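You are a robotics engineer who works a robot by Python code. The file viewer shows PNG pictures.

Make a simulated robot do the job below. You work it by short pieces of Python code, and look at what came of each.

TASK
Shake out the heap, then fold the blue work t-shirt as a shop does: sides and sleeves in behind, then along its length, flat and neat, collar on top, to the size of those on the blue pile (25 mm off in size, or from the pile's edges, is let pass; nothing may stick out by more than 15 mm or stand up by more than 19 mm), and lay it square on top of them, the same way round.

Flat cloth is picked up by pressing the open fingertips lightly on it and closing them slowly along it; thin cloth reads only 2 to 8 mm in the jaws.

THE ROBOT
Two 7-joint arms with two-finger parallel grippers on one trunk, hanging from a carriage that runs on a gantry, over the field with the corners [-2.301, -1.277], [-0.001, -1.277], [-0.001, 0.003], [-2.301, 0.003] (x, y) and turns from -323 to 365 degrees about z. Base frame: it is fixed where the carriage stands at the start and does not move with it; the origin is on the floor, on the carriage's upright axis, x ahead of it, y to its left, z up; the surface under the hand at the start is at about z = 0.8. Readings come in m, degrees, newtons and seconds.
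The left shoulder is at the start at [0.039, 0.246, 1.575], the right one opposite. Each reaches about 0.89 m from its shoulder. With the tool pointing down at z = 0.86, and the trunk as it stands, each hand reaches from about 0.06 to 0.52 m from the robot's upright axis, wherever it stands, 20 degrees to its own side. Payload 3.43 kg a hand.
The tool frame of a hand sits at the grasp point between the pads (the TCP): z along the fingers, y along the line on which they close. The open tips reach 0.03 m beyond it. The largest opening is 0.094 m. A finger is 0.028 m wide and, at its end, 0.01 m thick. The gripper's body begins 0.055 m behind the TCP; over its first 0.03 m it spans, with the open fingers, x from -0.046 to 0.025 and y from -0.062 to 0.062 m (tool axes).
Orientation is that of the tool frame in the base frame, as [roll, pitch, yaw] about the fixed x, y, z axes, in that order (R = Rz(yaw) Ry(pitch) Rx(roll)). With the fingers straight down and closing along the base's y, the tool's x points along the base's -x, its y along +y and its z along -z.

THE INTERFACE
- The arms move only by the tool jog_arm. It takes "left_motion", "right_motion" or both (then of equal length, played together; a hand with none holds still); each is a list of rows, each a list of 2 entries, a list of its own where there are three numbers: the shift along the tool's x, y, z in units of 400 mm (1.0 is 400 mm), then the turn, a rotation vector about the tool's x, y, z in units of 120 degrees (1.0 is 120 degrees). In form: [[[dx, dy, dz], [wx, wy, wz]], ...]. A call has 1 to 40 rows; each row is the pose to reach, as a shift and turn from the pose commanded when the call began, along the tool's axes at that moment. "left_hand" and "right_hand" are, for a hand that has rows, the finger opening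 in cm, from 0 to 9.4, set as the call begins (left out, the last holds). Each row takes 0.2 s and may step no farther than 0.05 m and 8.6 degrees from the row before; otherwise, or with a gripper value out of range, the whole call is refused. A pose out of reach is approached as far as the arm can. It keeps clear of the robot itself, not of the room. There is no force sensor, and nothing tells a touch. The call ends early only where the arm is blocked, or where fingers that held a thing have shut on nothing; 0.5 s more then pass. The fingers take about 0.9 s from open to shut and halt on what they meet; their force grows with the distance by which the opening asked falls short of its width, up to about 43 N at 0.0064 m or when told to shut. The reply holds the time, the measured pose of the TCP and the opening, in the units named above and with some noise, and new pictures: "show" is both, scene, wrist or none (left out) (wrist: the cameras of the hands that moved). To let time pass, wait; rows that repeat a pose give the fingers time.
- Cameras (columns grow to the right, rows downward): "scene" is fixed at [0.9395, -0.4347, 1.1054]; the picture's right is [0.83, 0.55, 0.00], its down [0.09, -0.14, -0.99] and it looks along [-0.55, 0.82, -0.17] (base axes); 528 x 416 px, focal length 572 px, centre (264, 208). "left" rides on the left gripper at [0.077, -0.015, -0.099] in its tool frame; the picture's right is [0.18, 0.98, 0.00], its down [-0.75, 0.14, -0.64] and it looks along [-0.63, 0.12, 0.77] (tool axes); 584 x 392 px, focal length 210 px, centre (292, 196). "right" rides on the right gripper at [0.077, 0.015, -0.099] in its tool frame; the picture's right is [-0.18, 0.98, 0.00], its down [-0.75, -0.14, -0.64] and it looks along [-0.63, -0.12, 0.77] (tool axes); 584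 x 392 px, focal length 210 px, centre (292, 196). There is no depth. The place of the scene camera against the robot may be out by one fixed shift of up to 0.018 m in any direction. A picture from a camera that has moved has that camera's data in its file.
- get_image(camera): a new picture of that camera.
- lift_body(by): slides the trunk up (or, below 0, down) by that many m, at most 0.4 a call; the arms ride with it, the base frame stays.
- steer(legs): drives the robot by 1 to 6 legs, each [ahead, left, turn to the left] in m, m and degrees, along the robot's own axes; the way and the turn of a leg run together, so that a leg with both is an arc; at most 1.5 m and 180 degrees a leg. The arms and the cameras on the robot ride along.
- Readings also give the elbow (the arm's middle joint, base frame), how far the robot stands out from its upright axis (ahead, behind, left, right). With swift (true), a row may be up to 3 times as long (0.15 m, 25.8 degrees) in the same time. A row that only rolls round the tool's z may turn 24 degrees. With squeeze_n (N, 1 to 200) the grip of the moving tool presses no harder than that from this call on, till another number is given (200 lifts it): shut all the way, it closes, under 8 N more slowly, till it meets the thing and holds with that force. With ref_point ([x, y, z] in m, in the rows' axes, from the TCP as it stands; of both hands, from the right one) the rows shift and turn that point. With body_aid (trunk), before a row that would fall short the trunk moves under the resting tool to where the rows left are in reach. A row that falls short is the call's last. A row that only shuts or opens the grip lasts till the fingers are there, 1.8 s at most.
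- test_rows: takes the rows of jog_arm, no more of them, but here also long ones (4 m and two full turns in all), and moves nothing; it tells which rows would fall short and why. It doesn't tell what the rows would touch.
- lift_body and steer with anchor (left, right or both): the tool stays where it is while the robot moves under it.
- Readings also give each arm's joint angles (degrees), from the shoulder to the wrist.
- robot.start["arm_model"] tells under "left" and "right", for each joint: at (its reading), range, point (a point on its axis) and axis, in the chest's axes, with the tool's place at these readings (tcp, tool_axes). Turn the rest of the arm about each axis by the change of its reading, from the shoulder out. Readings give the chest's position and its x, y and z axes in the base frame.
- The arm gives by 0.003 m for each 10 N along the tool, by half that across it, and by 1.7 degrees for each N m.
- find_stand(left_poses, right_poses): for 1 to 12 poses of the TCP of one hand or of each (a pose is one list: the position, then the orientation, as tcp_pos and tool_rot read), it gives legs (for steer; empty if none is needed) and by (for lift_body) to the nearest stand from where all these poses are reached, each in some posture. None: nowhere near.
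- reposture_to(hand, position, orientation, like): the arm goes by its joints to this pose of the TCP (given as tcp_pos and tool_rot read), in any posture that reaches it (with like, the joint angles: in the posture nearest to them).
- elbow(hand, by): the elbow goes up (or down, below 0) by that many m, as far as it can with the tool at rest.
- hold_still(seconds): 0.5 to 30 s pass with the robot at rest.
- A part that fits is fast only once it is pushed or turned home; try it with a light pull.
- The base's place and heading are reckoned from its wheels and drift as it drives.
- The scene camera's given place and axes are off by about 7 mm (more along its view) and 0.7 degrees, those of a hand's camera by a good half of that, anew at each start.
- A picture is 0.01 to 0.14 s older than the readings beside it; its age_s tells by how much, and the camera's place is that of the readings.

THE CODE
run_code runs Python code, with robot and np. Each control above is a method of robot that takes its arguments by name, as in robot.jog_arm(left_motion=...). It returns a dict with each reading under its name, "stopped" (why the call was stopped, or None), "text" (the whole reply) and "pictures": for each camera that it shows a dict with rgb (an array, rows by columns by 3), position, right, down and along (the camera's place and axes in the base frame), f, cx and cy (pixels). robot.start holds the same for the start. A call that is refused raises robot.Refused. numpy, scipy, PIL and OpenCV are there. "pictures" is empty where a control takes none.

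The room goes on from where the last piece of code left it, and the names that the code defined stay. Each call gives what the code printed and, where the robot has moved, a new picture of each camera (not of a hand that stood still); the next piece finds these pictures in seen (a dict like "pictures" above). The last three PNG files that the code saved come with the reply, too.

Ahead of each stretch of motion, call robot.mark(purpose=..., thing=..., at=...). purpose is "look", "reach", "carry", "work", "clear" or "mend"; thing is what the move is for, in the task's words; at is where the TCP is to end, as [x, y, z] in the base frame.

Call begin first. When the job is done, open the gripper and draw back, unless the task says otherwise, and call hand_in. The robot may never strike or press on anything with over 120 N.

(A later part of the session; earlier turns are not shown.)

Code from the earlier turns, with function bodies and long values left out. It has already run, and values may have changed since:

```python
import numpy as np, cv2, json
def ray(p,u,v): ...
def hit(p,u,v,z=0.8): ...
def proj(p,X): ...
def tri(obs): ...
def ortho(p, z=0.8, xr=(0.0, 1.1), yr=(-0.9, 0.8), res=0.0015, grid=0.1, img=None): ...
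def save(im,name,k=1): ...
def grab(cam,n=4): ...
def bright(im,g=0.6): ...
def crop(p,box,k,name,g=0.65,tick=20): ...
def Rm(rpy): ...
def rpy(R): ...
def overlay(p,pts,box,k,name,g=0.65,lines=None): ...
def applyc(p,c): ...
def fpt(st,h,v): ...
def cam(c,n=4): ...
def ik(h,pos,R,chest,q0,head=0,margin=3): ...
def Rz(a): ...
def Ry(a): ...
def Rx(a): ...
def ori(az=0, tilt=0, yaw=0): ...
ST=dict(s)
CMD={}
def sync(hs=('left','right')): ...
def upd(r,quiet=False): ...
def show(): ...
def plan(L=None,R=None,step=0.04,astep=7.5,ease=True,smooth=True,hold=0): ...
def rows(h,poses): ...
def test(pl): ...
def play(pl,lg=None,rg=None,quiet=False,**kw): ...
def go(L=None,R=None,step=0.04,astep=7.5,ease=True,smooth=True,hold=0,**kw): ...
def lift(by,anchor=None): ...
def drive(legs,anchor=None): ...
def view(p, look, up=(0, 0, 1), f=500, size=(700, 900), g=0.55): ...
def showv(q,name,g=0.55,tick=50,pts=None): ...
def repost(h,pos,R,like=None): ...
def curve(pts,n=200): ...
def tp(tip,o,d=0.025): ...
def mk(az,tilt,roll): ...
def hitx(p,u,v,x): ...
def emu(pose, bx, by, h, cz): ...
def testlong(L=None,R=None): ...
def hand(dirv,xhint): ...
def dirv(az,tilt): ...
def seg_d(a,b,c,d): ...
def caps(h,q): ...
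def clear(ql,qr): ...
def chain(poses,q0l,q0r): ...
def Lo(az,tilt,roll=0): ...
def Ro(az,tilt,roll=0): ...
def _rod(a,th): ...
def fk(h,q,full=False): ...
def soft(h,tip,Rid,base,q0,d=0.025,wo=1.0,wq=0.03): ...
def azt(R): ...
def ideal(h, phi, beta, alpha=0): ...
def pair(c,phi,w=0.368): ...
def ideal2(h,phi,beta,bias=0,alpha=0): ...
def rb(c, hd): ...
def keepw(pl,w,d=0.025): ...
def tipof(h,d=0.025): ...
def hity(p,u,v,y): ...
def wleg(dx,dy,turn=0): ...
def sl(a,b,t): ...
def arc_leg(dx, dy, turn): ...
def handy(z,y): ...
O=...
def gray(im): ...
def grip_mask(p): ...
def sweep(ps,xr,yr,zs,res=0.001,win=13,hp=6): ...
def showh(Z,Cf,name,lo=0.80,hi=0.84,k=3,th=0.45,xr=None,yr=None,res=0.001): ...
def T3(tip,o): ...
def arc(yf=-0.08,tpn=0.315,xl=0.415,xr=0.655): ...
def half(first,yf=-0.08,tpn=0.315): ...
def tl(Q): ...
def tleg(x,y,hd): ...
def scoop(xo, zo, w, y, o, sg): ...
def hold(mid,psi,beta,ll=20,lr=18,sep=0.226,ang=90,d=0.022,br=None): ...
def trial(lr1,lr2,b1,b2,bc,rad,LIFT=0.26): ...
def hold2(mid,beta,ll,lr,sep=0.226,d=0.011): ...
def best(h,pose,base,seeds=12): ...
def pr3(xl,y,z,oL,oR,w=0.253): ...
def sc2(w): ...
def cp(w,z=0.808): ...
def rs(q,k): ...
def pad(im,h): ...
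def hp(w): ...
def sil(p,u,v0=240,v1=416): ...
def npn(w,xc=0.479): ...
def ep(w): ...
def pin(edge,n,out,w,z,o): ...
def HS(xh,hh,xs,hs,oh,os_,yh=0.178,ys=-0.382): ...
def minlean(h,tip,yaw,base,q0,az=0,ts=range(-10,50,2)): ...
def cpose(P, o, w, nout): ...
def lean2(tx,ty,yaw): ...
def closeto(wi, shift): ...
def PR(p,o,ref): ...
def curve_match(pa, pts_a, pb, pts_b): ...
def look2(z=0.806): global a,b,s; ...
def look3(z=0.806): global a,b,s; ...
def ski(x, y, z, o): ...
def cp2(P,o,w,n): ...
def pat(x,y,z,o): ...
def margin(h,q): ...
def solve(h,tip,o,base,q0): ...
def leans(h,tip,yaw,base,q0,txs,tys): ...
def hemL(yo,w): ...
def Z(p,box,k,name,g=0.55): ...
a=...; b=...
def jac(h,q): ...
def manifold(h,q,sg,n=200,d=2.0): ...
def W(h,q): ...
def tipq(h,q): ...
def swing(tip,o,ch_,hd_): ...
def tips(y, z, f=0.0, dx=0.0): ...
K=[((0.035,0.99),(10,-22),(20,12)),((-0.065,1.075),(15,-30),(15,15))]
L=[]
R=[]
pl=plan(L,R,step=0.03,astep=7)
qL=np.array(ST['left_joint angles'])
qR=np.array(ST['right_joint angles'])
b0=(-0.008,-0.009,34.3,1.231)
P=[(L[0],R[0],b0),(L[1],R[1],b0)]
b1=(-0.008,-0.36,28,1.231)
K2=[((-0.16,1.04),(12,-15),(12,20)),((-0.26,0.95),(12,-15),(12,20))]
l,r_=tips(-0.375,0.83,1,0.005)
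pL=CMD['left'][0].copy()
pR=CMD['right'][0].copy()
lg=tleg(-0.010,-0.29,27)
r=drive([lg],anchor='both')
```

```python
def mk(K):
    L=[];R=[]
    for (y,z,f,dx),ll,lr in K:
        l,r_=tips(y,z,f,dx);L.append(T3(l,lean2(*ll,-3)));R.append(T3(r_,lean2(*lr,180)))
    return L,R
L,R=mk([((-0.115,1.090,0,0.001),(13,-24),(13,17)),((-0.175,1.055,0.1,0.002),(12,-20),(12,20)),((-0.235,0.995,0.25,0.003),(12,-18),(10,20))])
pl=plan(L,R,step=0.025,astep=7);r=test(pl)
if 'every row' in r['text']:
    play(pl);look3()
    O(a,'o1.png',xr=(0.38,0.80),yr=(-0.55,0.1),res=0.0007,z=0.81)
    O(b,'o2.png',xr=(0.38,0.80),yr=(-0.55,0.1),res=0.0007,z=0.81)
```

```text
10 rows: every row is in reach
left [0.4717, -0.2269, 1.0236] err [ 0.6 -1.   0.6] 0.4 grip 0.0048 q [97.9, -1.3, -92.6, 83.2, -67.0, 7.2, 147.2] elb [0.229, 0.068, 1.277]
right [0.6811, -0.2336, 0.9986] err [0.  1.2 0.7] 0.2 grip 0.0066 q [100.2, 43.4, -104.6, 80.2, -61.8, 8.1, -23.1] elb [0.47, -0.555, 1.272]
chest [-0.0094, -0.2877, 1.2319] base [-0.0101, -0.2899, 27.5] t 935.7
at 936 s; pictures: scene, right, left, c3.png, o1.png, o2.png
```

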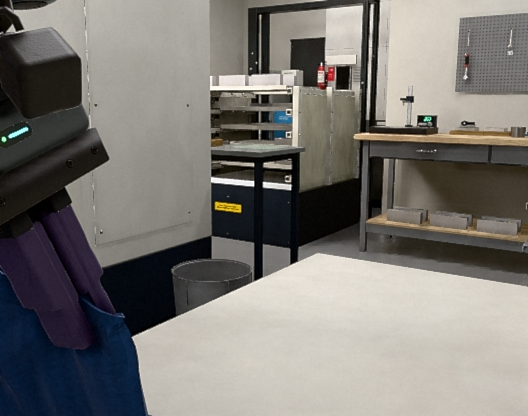

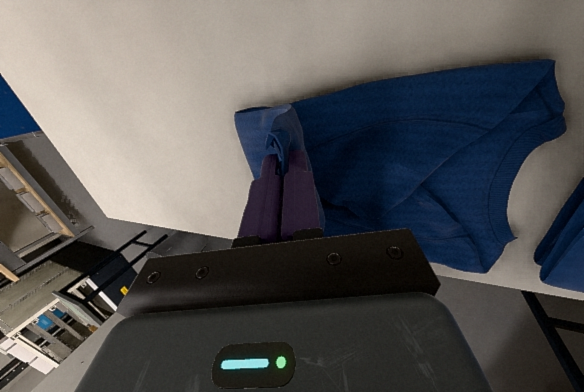

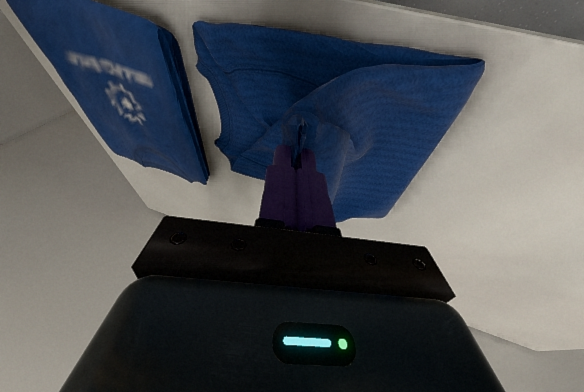

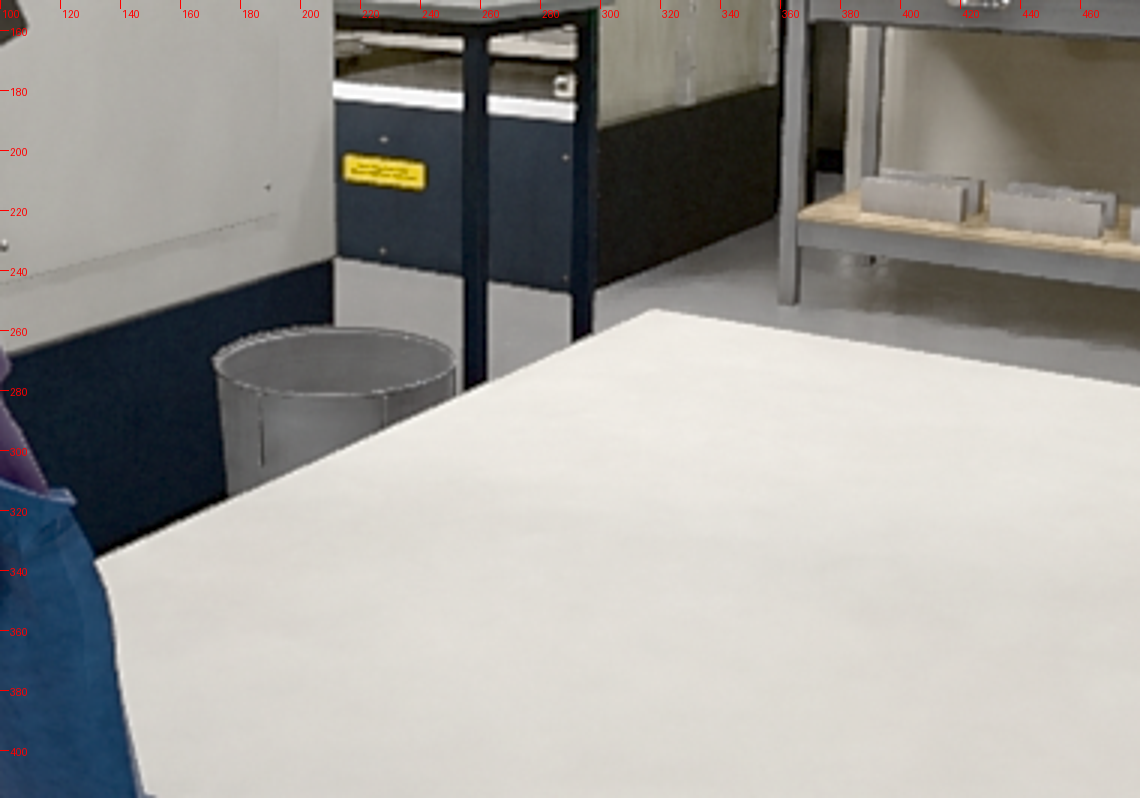

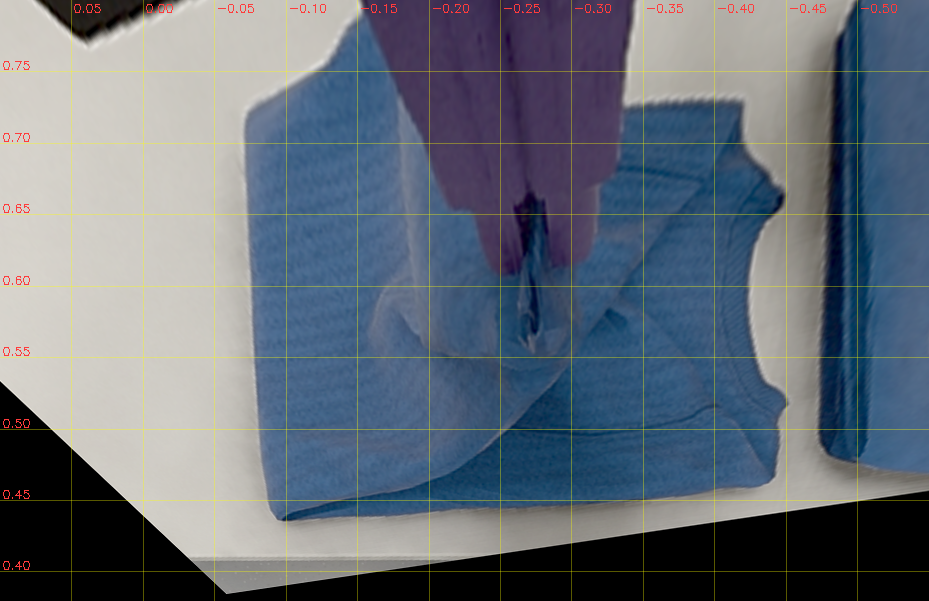

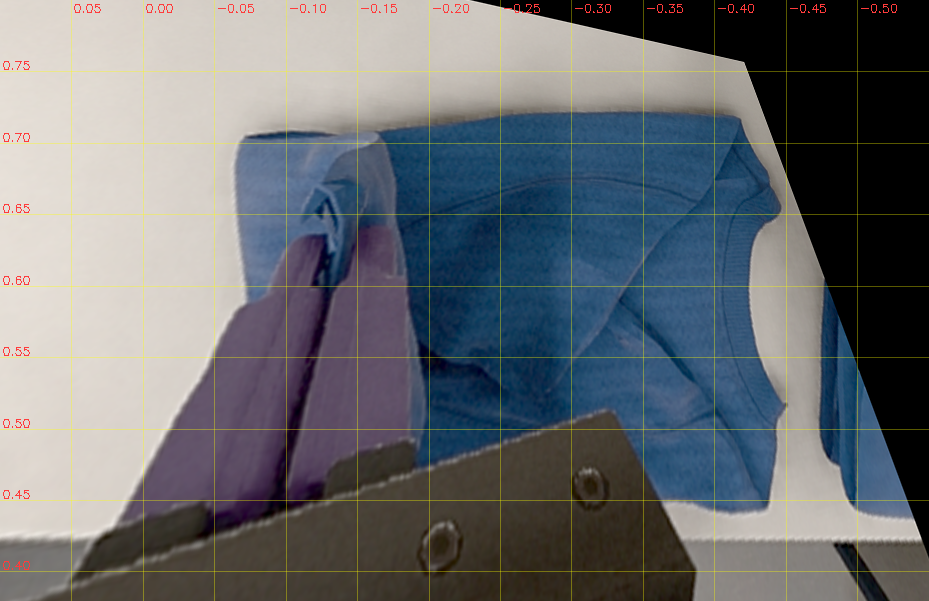

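```python
def mk2(K):
    L=[];R=[]
    for l,r_,ll,lr in K:
        L.append(T3(np.array(l),lean2(*ll,-3)));R.append(T3(np.array(r_),lean2(*lr,180)))
    return L,R
L,R=mk2([((0.478,-0.250,1.040),(0.686,-0.248,1.022),(12,-20),(10,20))])
pl=plan(L,R,step=0.02,astep=7);r=test(pl)
if 'every row' in r['text']:
    play(pl);a=cam('left',3);b=cam('right',3)
    O(a,'o1.png',xr=(0.38,0.80),yr=(-0.55,0.0),res=0.0006,z=0.81)
    O(b,'o2.png',xr=(0.38,0.80),yr=(-0.55,0.0),res=0.0006,z=0.81)
```

```text
4 rows: every row is in reach
left [0.4721, -0.2404, 1.0682] err [-0.  -0.5  0.6] 0.2 grip 0.0048 q [101.5, -2.1, -89.5, 82.2, -68.4, 11.4, 148.7] elb [0.227, 0.062, 1.3]
right [0.6811, -0.2564, 1.0505] err [0.  1.7 0.7] 0.2 grip 0.0066 q [105.3, 46.4, -102.9, 81.9, -67.6, 10.7, -24.2] elb [0.462, -0.574, 1.293]
chest [-0.0095, -0.2876, 1.232] base [-0.0101, -0.2898, 27.5] t 937.4
at 938 s; pictures: scene, right, left, o1.png, o2.png
```

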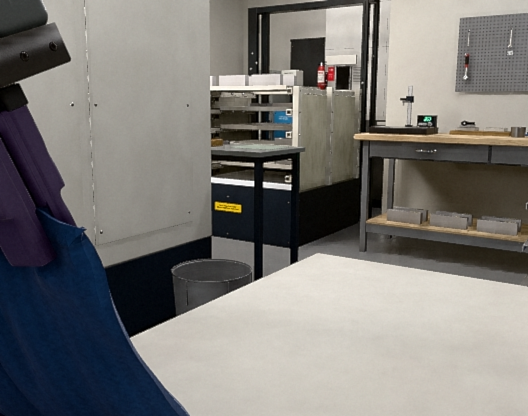

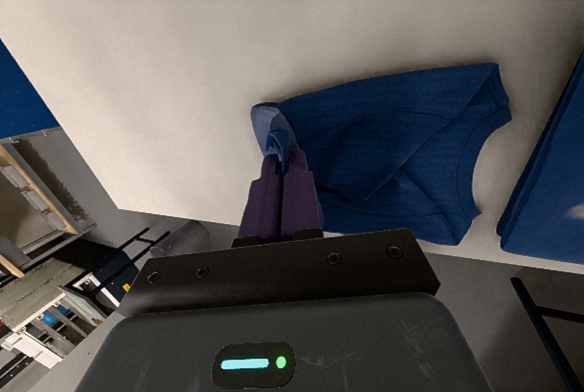

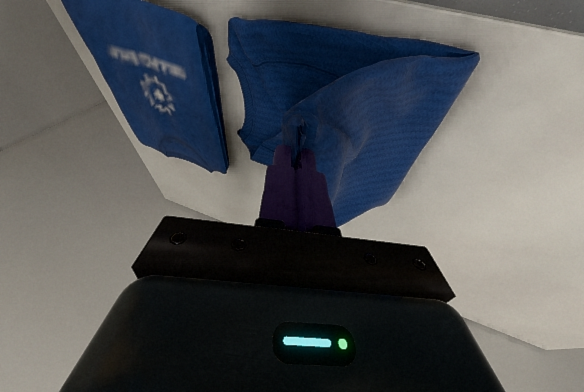

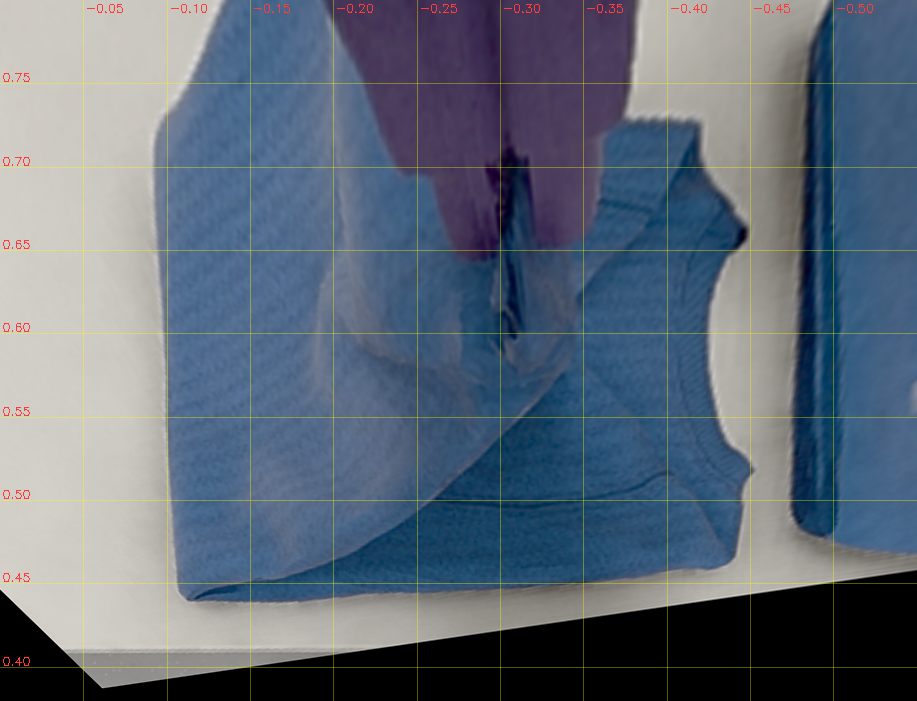

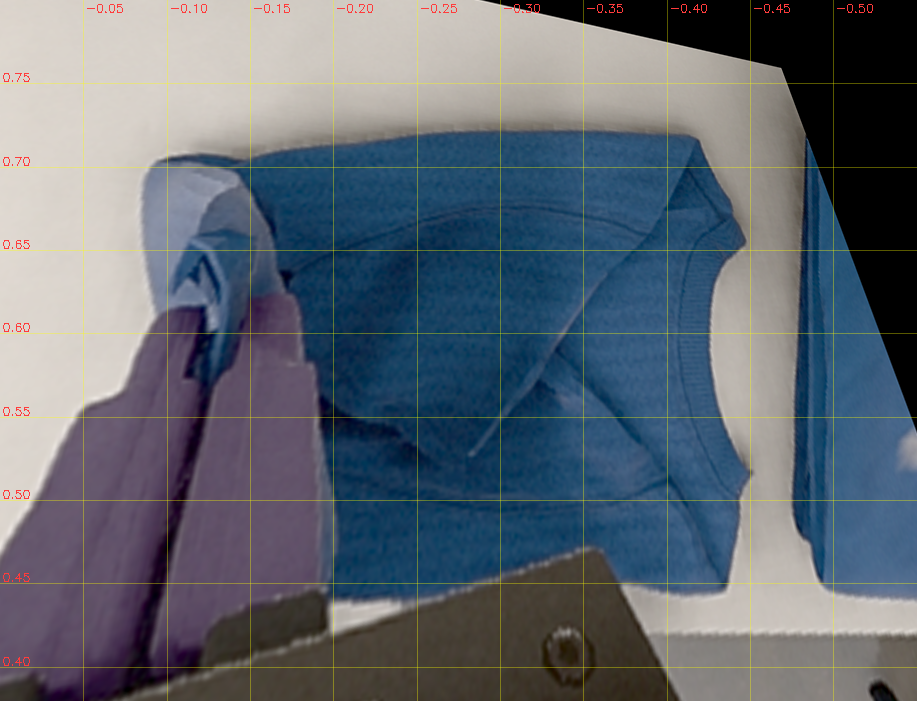

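```python
def cat(s,yf,l,a,z0=0.82):
    sp=s-l;return yf-l-a*np.arcsinh(sp/a), z0+np.hypot(sp,a)-a
for l,a_ in[(0,0.062),(0.05,0.05),(0.1,0.045),(0.15,0.04),(0.2,0.04),(0.24,0.04),(0.275,0.04)]:
    print(l,np.round(cat(0.275,-0.114,l,a_),3),np.round(cat(0.265,-0.114,min(l,0.265),a_),3))
qL=np.array(ST['left_joint angles']);qR=np.array(ST['right_joint angles'])
for bb in[(-0.008,-0.50,20,1.231),(-0.008,-0.54,22,1.231),(-0.008,-0.56,20,1.20),(-0.008,-0.50,12,1.20)]:
    print(bb)
    P=[]
    for l,r_,ll,lr in[((0.479,-0.305,0.97),(0.688,-0.30,0.96),(12,-12),(12,20)),((0.481,-0.389,0.825),(0.69,-0.379,0.825),(8,10),(8,15)),((0.481,-0.44,0.825),(0.69,-0.43,0.825),(8,10),(8,15)),((0.481,-0.42,0.805),(0.69,-0.41,0.805),(3,8),(5,8))]:
        P.append((T3(np.array(l),lean2(*ll,-3)),T3(np.array(r_),lean2(*lr,180)),bb))
    chain(P,qL,qR)
```

```text
0 [-0.25  1.04] [-0.248  1.03 ]
0.05 [-0.274  1.   ] [-0.272  0.991]
0.1 [-0.307  0.956] [-0.304  0.946]
0.15 [-0.338  0.911] [-0.335  0.902]
0.2 [-0.369  0.865] [-0.364  0.856]
0.24 [-0.386  0.833] [-0.378  0.827]
0.275 [-0.389  0.82 ] [-0.379  0.82 ]
(-0.008, -0.5, 20, 1.231)
L [ 98.  23. -97.  95. -69.   5. 141.] 0 0 [ 0.21 -0.05  1.27] | R [  97.    7. -108.   47.  -58.   15.  -23.] 0 0 [ 0.44 -0.61  1.26] | clr 0.105
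L [  89.  -10. -112.   70.  -74.   -5.  149.] 0 0 [ 0.28 -0.22  1.21] | R [  86.   11. -113.   45.  -52.   15.  -29.] 0 0 [ 0.44 -0.64  1.2 ] | clr 0.047
L [  88.  -18. -112.   63.  -75.   -4.  150.] 0 0 [ 0.28 -0.27  1.21] | R [  87.   21. -112.   56.  -52.   12.  -29.] 0 0 [ 0.45 -0.69  1.2 ] | clr 0.055
L [  86.  -17. -113.   58.  -74.    1.  144.] 0 0 [ 0.28 -0.26  1.2 ] | R [  85.    6. -122.   35.  -56.   23.  -30.] 0 0 [ 0.43 -0.61  1.19] | clr 0.007
(-0.008, -0.54, 22, 1.231)
L [ 99.  25. -98.  92. -68.   7. 135.] 0 0 [ 0.19 -0.07  1.28] | R [  97.    2. -112.   39.  -57.   19.  -22.] 0 0 [ 0.43 -0.61  1.26] | clr 0.105
L [  89.   -7. -112.   72.  -73.   -6.  145.] 0 0 [ 0.27 -0.23  1.22] | R [  86.    7. -116.   39.  -51.   18.  -26.] 0 0 [ 0.44 -0.64  1.19] | clr 0.044
L [  88.  -14. -112.   66.  -74.   -5.  147.] 0 0 [ 0.28 -0.28  1.21] | R [  88.   17. -115.   53.  -51.   13.  -26.] 0 0 [ 0.46 -0.7   1.2 ] | clr 0.056
L [  86.  -13. -113.   61.  -74.    0.  141.] 0 0 [ 0.27 -0.27  1.2 ] | R [  85.    1. -130.   30.  -52.   30.  -24.] 0 0 [ 0.43 -0.61  1.18] | clr -0.001
(-0.008, -0.56, 20, 1.2)
L [101.  30. -97.  94. -71.  10. 134.] 0 0 [ 0.18 -0.08  1.26] | R [ 101.   -9. -128.   30.  -50.   36.  -13.] 0 0 [ 0.4  -0.59  1.24] | clr 0.095
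L [  93.   -0. -110.   79.  -76.   -5.  146.] 0 0 [ 0.27 -0.23  1.2 ] | R [  91.   -1. -130.   36.  -45.   30.  -16.] 0 0 [ 0.42 -0.63  1.18] | clr 0.029
L [  92.   -7. -109.   74.  -77.   -5.  149.] 0 0 [ 0.28 -0.27  1.2 ] | R [  94.   10. -127.   51.  -44.   23.  -16.] 0 0 [ 0.44 -0.69  1.21] | clr 0.043
L [  90.   -6. -110.   69.  -76.   -0.  143.] 0 0 [ 0.28 -0.26  1.19] | R [  89.   -6. -144.   29.  -43.   42.  -12.] 0 0 [ 0.41 -0.61  1.17] | clr -0.014
(-0.008, -0.5, 12, 1.2)
L [101.  34. -95. 104. -73.   5. 146.] 0 0 [ 0.23 -0.03  1.25] | R [ 101.  -12. -128.   31.  -48.   37.  -16.] 0 0 [ 0.38 -0.57  1.24] | clr 0.092
L [  92.    2. -109.   82.  -78.   -6.  156.] 0 0 [ 0.32 -0.2   1.2 ] | R [  90.   -6. -132.   33.  -44.   34.  -20.] 0 0 [ 0.4  -0.61  1.18] | clr 0.007
L [  91.   -6. -108.   76.  -79.   -5.  158.] 0 0 [ 0.32 -0.25  1.2 ] | R [  94.    5. -129.   47.  -43.   27.  -21.] 0 0 [ 0.42 -0.66  1.2 ] | clr 0.022
L [  89.   -4. -109.   72.  -78.   -1.  152.] 0 0 [ 0.32 -0.23  1.19] | R [  85.  -12. -144.   19.  -47.   45.  -21.] 1 0 [ 0.38 -0.58  1.15] | clr -0.041
at 938 s; pictures: none, as the robot has not moved
```

```python
def best_el(h,pose,bb,q0,other=None):
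    bx,by,hd_,cz=bb
    q,e,an=ik(h,*pose,np.array([bx,by,cz]),q0,hd_)
    return q,e+an
poses=[((0.480,-0.415,0.805),(0.695,-0.40,0.805),8,8),((0.480,-0.45,0.82),(0.695,-0.435,0.82),5,8)]
res=[]
for by in(-0.44,-0.48,-0.52,-0.56,-0.60):
  for hd_ in(14,20,26,32,38):
    for cz in(1.15,1.19,1.231):
      for txl,txr in[(6,8),(10,10)]:
        m=[];ok=True
        for l,r_,tyl,tyr in poses:
            ql,e1=best_el('left',T3(np.array(l),lean2(txl,tyl,-3)),(-0.006,by,hd_,cz),np.array([90,-5,-108,70,-72,0,145.]))
            qr,e2=best_el('right',T3(np.array(r_),lean2(txr,tyr,180)),(-0.006,by,hd_,cz),np.array([92,20,-115,55,-58,12,-25.]))
            if e1+e2>0.5: ok=False;break
            m.append((clear(ql,qr),ql[1],ql[4],qr[3],qr[4]))
        if ok:
            m=np.array(m);res.append((by,hd_,cz,txl,txr,m[:,0].min(),m[:,1].min(),m[:,2].min(),m[:,3].min(),m[:,4].min()))
res=np.array(res)
sc=np.minimum.reduce([res[:,5]/0.004,(res[:,6]+23),(res[:,7]+84),(res[:,8]-28)/1.5])
np.set_printoptions(suppress=True,linewidth=150)
for i in np.argsort(-sc)[:14]: print(res[i].round(3),sc[i].round(1))
```

```text
[ -0.56   26.      1.19   10.     10.      0.048 -11.097 -72.109  44.772 -59.229] 11.2
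[ -0.6    32.      1.15   10.     10.      0.062 -12.46  -73.344  49.727 -63.318] 10.5
[ -0.6    32.      1.19   10.     10.      0.06  -13.427 -70.083  46.377 -59.858] 9.6
[ -0.56   26.      1.15   10.     10.      0.051 -10.196 -75.33   48.244 -62.62 ] 8.7
[ -0.6    32.      1.231  10.     10.      0.055 -14.723 -66.59   41.073 -56.308] 8.3
[ -0.52   20.      1.19   10.     10.      0.033  -9.424 -73.94   42.11  -58.502] 8.3
[ -0.56   26.      1.19    6.      8.      0.031 -13.501 -74.122  40.809 -60.106] 7.8
[ -0.6    32.      1.15    6.      8.      0.046 -15.391 -75.569  46.221 -64.118] 7.6
[ -0.56   26.      1.231  10.     10.      0.042 -12.29  -68.634  39.263 -55.74 ] 7.5
[ -0.48   20.      1.19   10.     10.      0.044 -15.814 -74.808  52.222 -57.958] 7.2
[ -0.52   20.      1.15   10.     10.      0.036  -8.575 -77.115  45.774 -61.832] 6.9
[ -0.52   26.      1.15   10.     10.      0.06  -16.201 -76.094  58.157 -62.199] 6.8
[ -0.56   26.      1.15    6.      8.      0.034 -12.574 -77.285  44.48  -63.485] 6.7
[ -0.6    32.      1.19    6.      8.      0.043 -16.397 -72.374  42.69  -60.675] 6.6
at 938 s; pictures: none, as the robot has not moved
```

```python
K=[((0.479,-0.256,1.036),(0.687,-0.262,1.030),(12,-21),(11,20)),((0.480,-0.278,1.000),(0.688,-0.279,0.995),(12,-23),(12,22)),((0.480,-0.309,0.956),(0.689,-0.309,0.950),(12,-25),(14,25))]
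L,R=mk2(K)
pl=plan(L,R,step=0.02,astep=7);r=test(pl)
b1=(-0.010,-0.29,27.5,1.232)
chain([(L[-1],R[-1],(-0.008,-0.29-0.27*t,27.5,1.232)) for t in(0,0.33,0.66,1)],qL,qR)
```

```text
7 rows: every row is in reach
L [ 92.  -7. -94.  79. -59.   5. 147.] 0 0 [0.24 0.04 1.24] | R [  98.   60. -105.   91.  -54.    5.  -30.] 0 0 [ 0.44 -0.65  1.25] | clr 0.116
L [ 92.   5. -95.  85. -59.   8. 142.] 0 0 [0.22 0.01 1.24] | R [  96.   48. -104.   85.  -54.    3.  -23.] 0 0 [ 0.47 -0.67  1.25] | clr 0.116
L [ 93.  15. -96.  86. -59.  12. 134.] 0 0 [ 0.18 -0.03  1.24] | R [  95.   34. -103.   74.  -54.    3.  -20.] 0 0 [ 0.48 -0.68  1.25] | clr 0.116
L [ 94.  23. -98.  83. -60.  19. 124.] 0 0 [ 0.15 -0.08  1.25] | R [  94.   17. -104.   56.  -53.    7.  -19.] 0 0 [ 0.47 -0.67  1.25] | clr 0.116
at 938 s; pictures: scene
```

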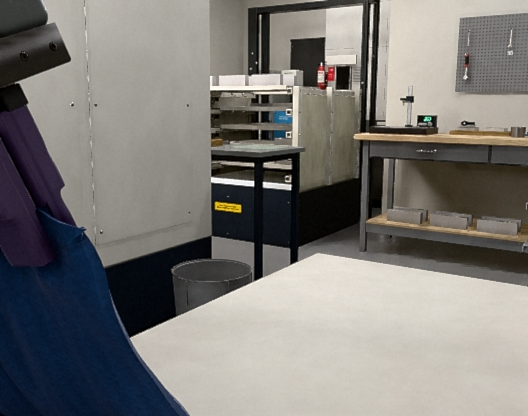

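```python
K=[((0.479,-0.256,1.036),(0.687,-0.262,1.030),(12,-20),(11,20)),((0.480,-0.278,1.000),(0.688,-0.279,0.995),(12,-20),(12,20)),((0.480,-0.309,0.956),(0.689,-0.309,0.950),(12,-20),(12,21))]
L,R=mk2(K)
pl=plan(L,R,step=0.02,astep=7);r=test(pl)
if 'every row' in r['text']:
    play(pl);a=cam('left',3);b=cam('right',3)
    O(a,'o1.png',xr=(0.38,0.80),yr=(-0.55,0.0),res=0.0006,z=0.815)
    O(b,'o2.png',xr=(0.38,0.80),yr=(-0.55,0.0),res=0.0006,z=0.815)
```

```text
7 rows: every row is in reach
left [0.4739, -0.2992, 0.9835] err [-0.2 -0.3 -0.1] 0.2 grip 0.0048 q [94.6, -10.8, -95.9, 76.8, -61.5, 5.0, 149.7] elb [0.246, 0.015, 1.254]
right [0.6826, -0.3181, 0.9773] err [-0.6  1.4 -0.2] 0.2 grip 0.0066 q [99.9, 56.7, -106.6, 88.3, -58.1, 6.3, -28.8] elb [0.447, -0.629, 1.259]
chest [-0.0096, -0.2876, 1.2313] base [-0.0101, -0.2899, 27.5] t 939.7
at 940 s; pictures: scene, right, left, o1.png, o2.png
```

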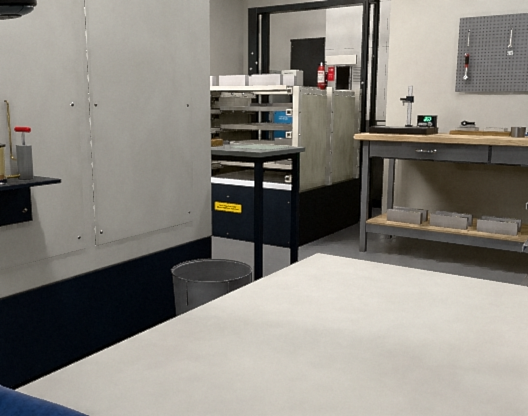

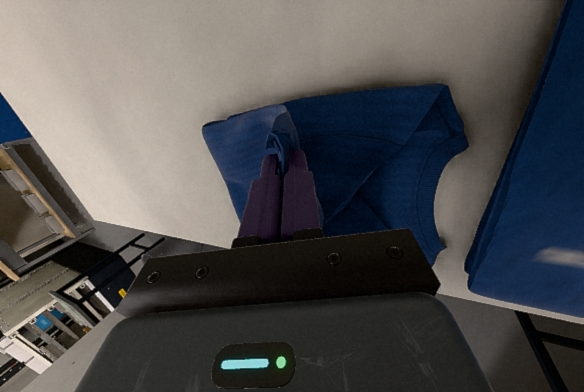

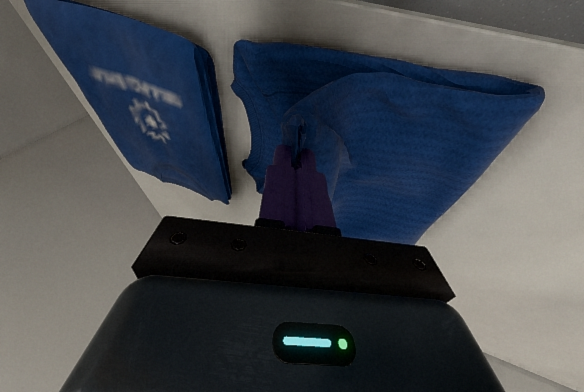

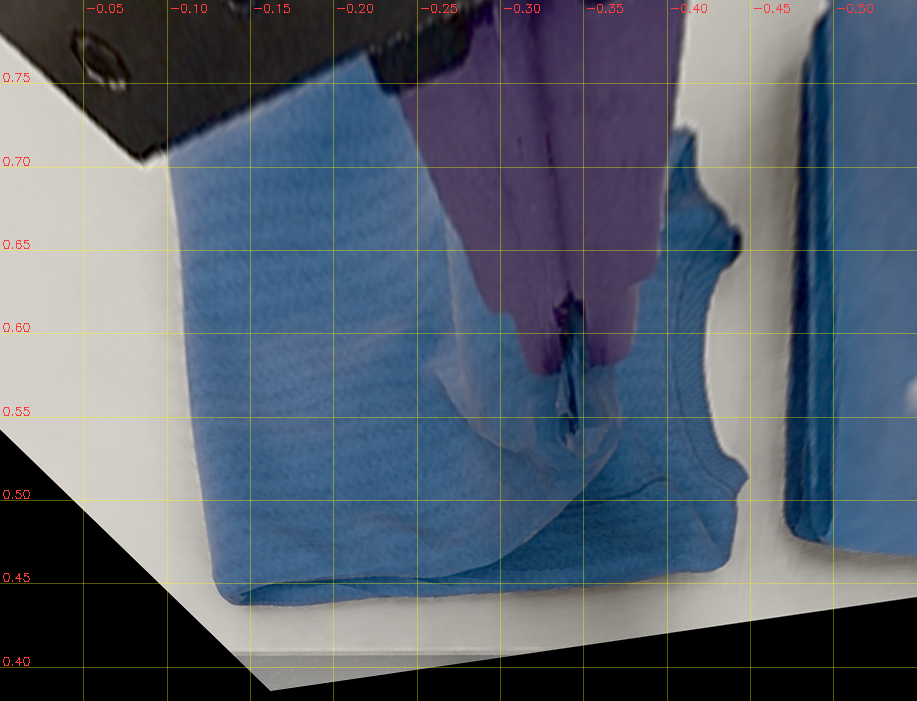

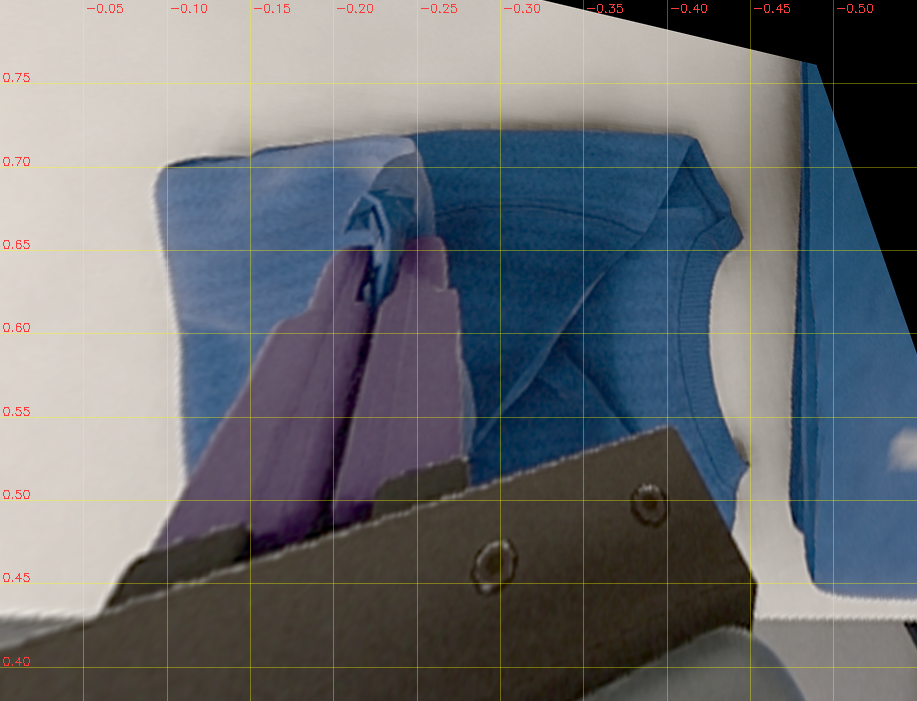

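```python
a=cam('left',6);b=cam('right',6);s=cam('scene',6)
Z(a,(330,40,570,260),4,'z1.png',0.5);Z(b,(180,80,330,260),5,'z2.png',0.5);Z(s,(0,340,160,416),5,'z3.png')
print(a['position'],b['position'])
for (u,v) in[(545,93),(535,85),(500,145),(460,193),(420,243)]: print((u,v),[hit(a,u,v,z).round(3) for z in(0.805,0.815,0.825)])
for (u,v) in[(202,127),(220,170),(238,215)]: print((u,v),[hit(b,u,v,z).round(3) for z in(0.805,0.815,0.825)])
for (u,v) in[(2,387),(45,400),(84,414)]: print((u,v),[hit(s,u,v,z).round(3) for z in(0.815,0.825,0.835,0.845)])
```

```text
[ 0.377 -0.279  1.064] [ 0.742 -0.371  1.077]
(545, 93) [array([ 0.443, -0.128,  0.805]), array([ 0.441, -0.134,  0.815]), array([ 0.438, -0.14 ,  0.825])]
(535, 85) [array([ 0.439, -0.14 ,  0.805]), array([ 0.437, -0.145,  0.815]), array([ 0.435, -0.151,  0.825])]
(500, 145) [array([ 0.498, -0.122,  0.805]), array([ 0.493, -0.128,  0.815]), array([ 0.489, -0.134,  0.825])]
(460, 193) [array([ 0.575, -0.111,  0.805]), array([ 0.567, -0.117,  0.815]), array([ 0.56 , -0.123,  0.825])]
(420, 243) [array([ 0.709, -0.089,  0.805]), array([ 0.696, -0.096,  0.815]), array([ 0.684, -0.103,  0.825])]
(202, 127) [array([ 0.698, -0.087,  0.805]), array([ 0.7  , -0.097,  0.815]), array([ 0.701, -0.108,  0.825])]
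(220, 170) [array([ 0.621, -0.094,  0.805]), array([ 0.626, -0.105,  0.815]), array([ 0.63 , -0.115,  0.825])]
(238, 215) [array([ 0.523, -0.102,  0.805]), array([ 0.531, -0.112,  0.815]), array([ 0.539, -0.122,  0.825])]
(2, 387) [array([ 0.422, -0.117,  0.815]), array([ 0.44 , -0.128,  0.825]), array([ 0.458, -0.139,  0.835]), array([ 0.476, -0.15 ,  0.845])]
(45, 400) [array([ 0.48 , -0.109,  0.815]), array([ 0.496, -0.121,  0.825]), array([ 0.512, -0.132,  0.835]), array([ 0.529, -0.143,  0.845])]
(84, 414) [array([ 0.532, -0.106,  0.815]), array([ 0.547, -0.117,  0.825]), array([ 0.561, -0.128,  0.835]), array([ 0.575, -0.14 ,  0.845])]
at 940 s; pictures: z1.png, z2.png, z3.png
```

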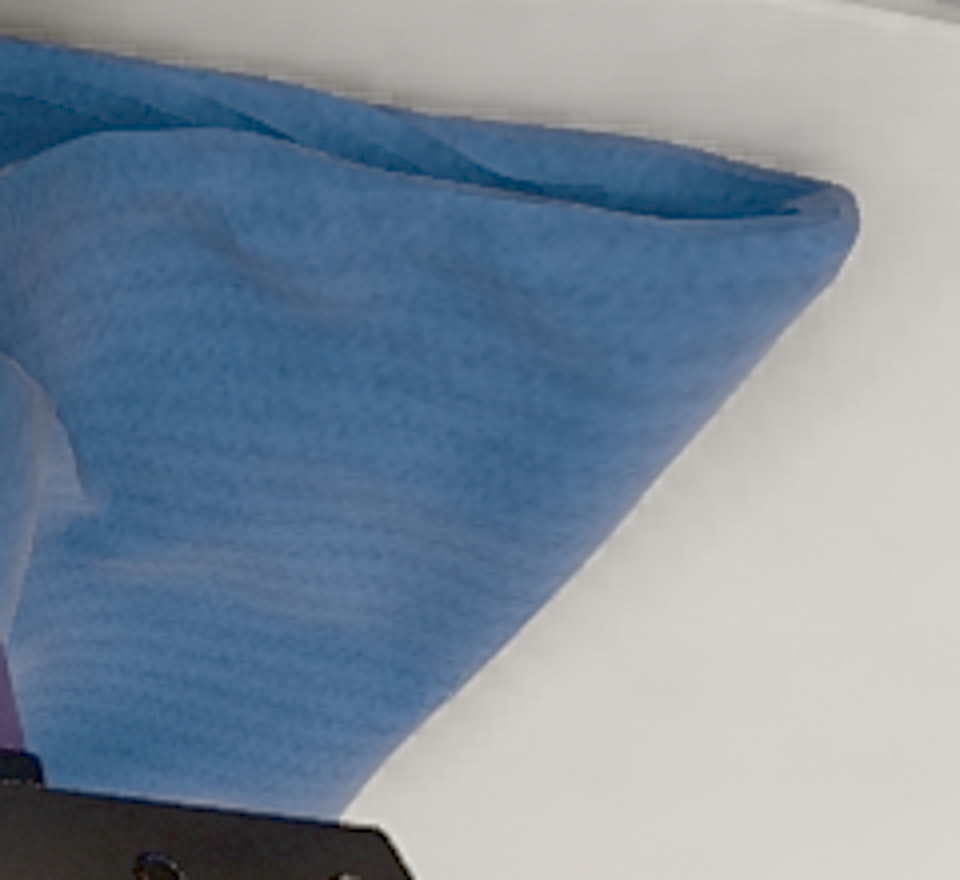

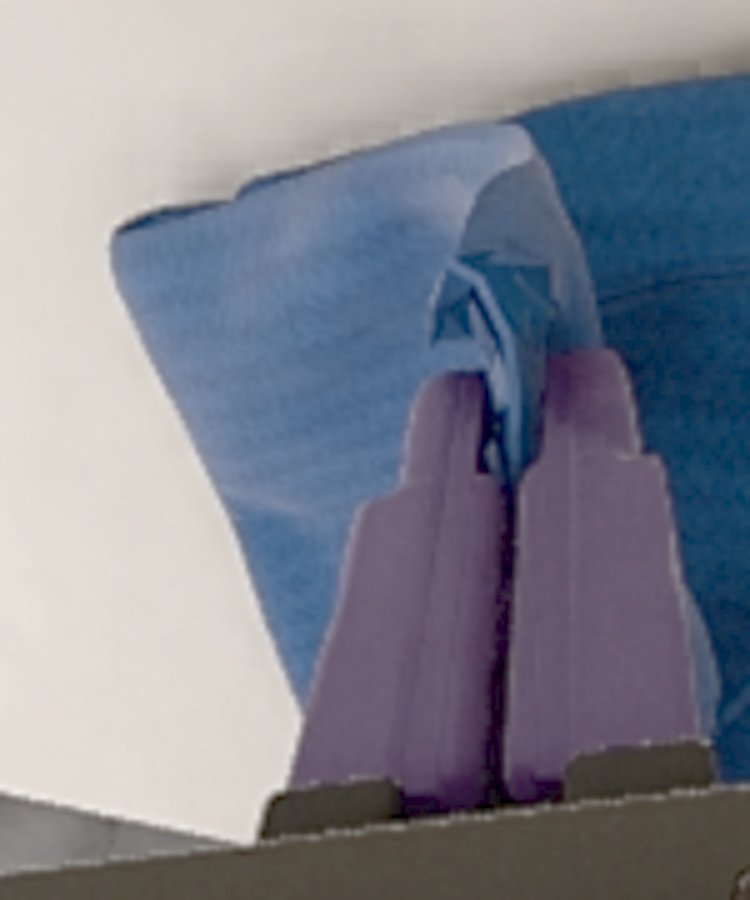

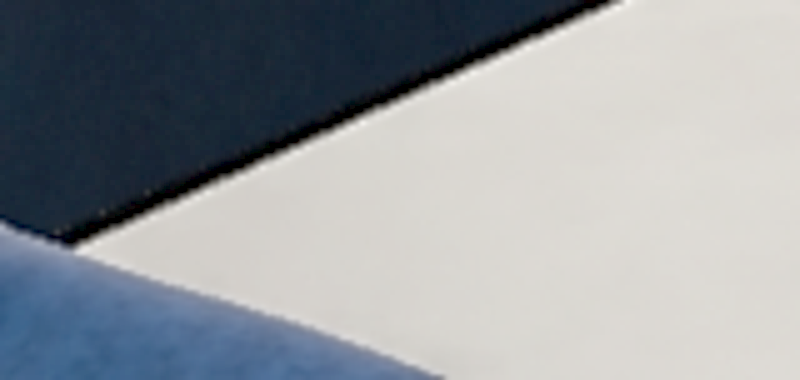

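```python
robot.mark(purpose='mend',thing='skew length fold of the blue work t-shirt',at=[0.474,-0.09,1.12])
K=[((0.479,-0.235,1.005),(0.688,-0.238,1.003),(12,-18),(12,18)),((0.477,-0.150,1.065),(0.686,-0.155,1.066),(12,-16),(13,16)),((0.475,-0.085,1.092),(0.684,-0.088,1.090),(12,-14),(14,16))]
L,R=mk2(K)
pl=plan(L,R,step=0.028,astep=7);r=test(pl)
if 'every row' in r['text']:
    play(pl);a=cam('left',3);b=cam('right',3);s=cam('scene',3)
    O(a,'o1.png',xr=(0.38,0.80),yr=(-0.55,0.0),res=0.0006,z=0.815)
    O(b,'o2.png',xr=(0.38,0.80),yr=(-0.55,0.0),res=0.0006,z=0.815)
    Z(s,(0,60,320,416),3,'z3.png')
```

```text
11 rows: every row is in reach
left [0.4697, -0.0788, 1.1211] err [ 0.8 -0.9  0.6] 0.1 grip 0.0048 q [112.6, 13.8, -97.3, 85.8, -70.5, 22.7, 137.8] elb [0.168, 0.137, 1.358]
right [0.6769, -0.0953, 1.1179] err [-0.1  0.7 -0.1] 0.1 grip 0.0066 q [109.7, 16.3, -105.1, 55.7, -72.7, 14.4, -20.1] elb [0.451, -0.402, 1.337]
chest [-0.0096, -0.2878, 1.2319] base [-0.0101, -0.2899, 27.5] t 942.6
at 945 s; pictures: scene, right, left, o1.png, o2.png, z3.png
```

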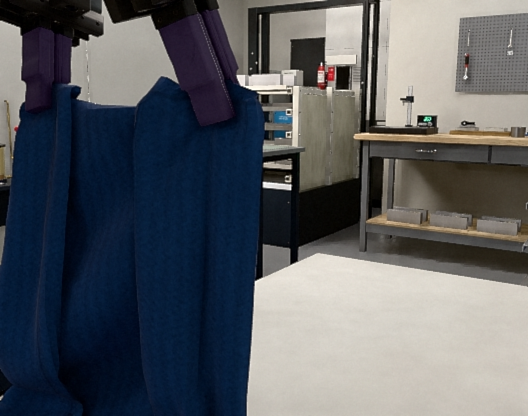

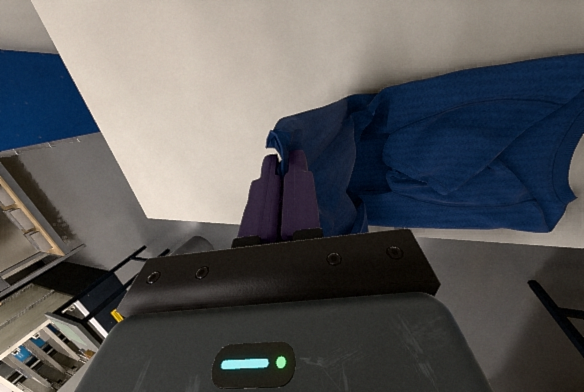

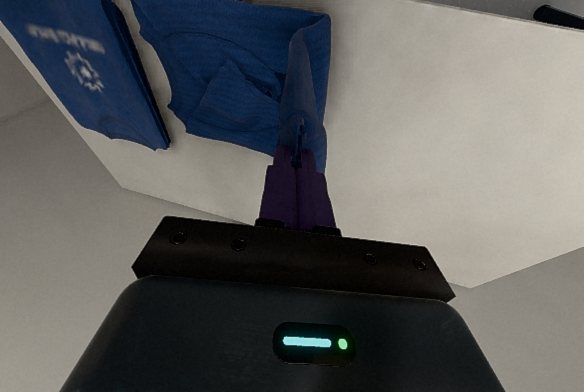

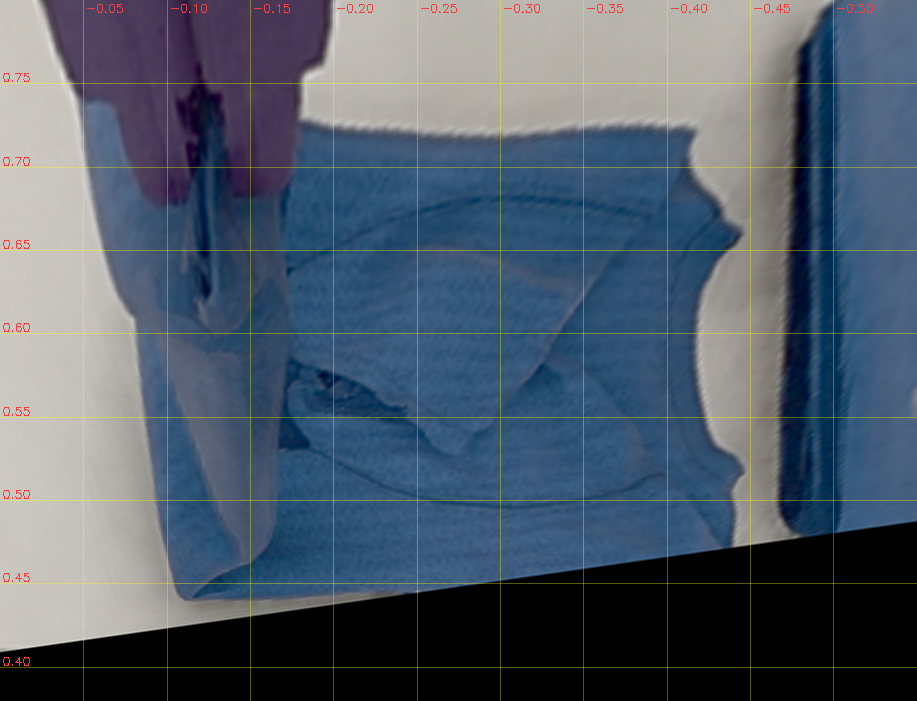

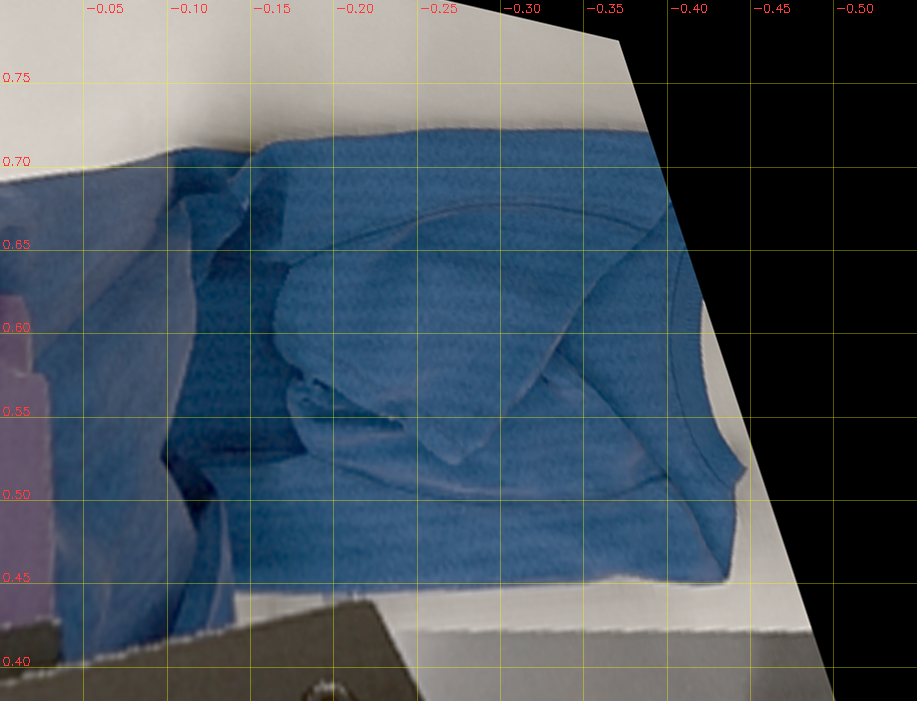

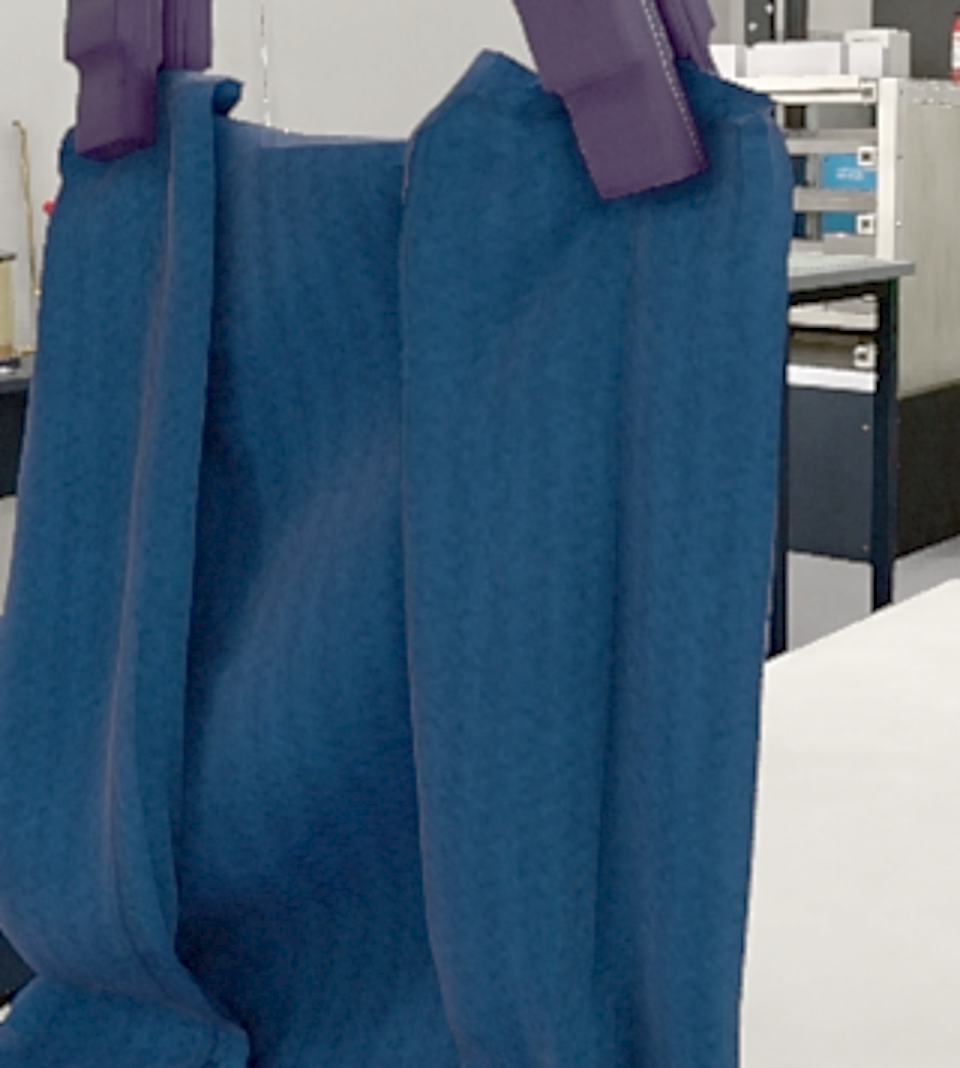

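```python
K=[((0.477,-0.130,1.094),(0.686,-0.136,1.094),(12,-15),(13,17)),((0.478,-0.190,1.058),(0.687,-0.197,1.061),(12,-17),(12,19)),((0.479,-0.250,1.002),(0.688,-0.258,1.007),(12,-19),(12,20)),((0.480,-0.300,0.953),(0.689,-0.309,0.958),(12,-20),(12,21))]
L,R=mk2(K)
pl=plan(L,R,step=0.025,astep=7);r=test(pl)
if 'every row' in r['text']:
    play(pl);a=cam('left',3);b=cam('right',3)
    O(a,'o1.png',xr=(0.38,0.80),yr=(-0.55,0.0),res=0.0006,z=0.815)
    O(b,'o2.png',xr=(0.38,0.80),yr=(-0.55,0.0),res=0.0006,z=0.815)
```

```text
12 rows: every row is in reach
left [0.4744, -0.2907, 0.9805] err [ 0.3 -0.8 -0.1] 0.2 grip 0.0048 q [97.2, -10.1, -99.7, 78.1, -57.8, 8.0, 151.6] elb [0.244, 0.019, 1.267]
right [0.6832, -0.3184, 0.9851] err [ 0.   1.1 -0.4] 0.2 grip 0.0066 q [100.2, 56.9, -105.5, 88.3, -59.2, 6.4, -29.2] elb [0.447, -0.63, 1.26]
chest [-0.0095, -0.2876, 1.2313] base [-0.0101, -0.2898, 27.5] t 951.7
at 952 s; pictures: scene, right, left, o1.png, o2.png
```

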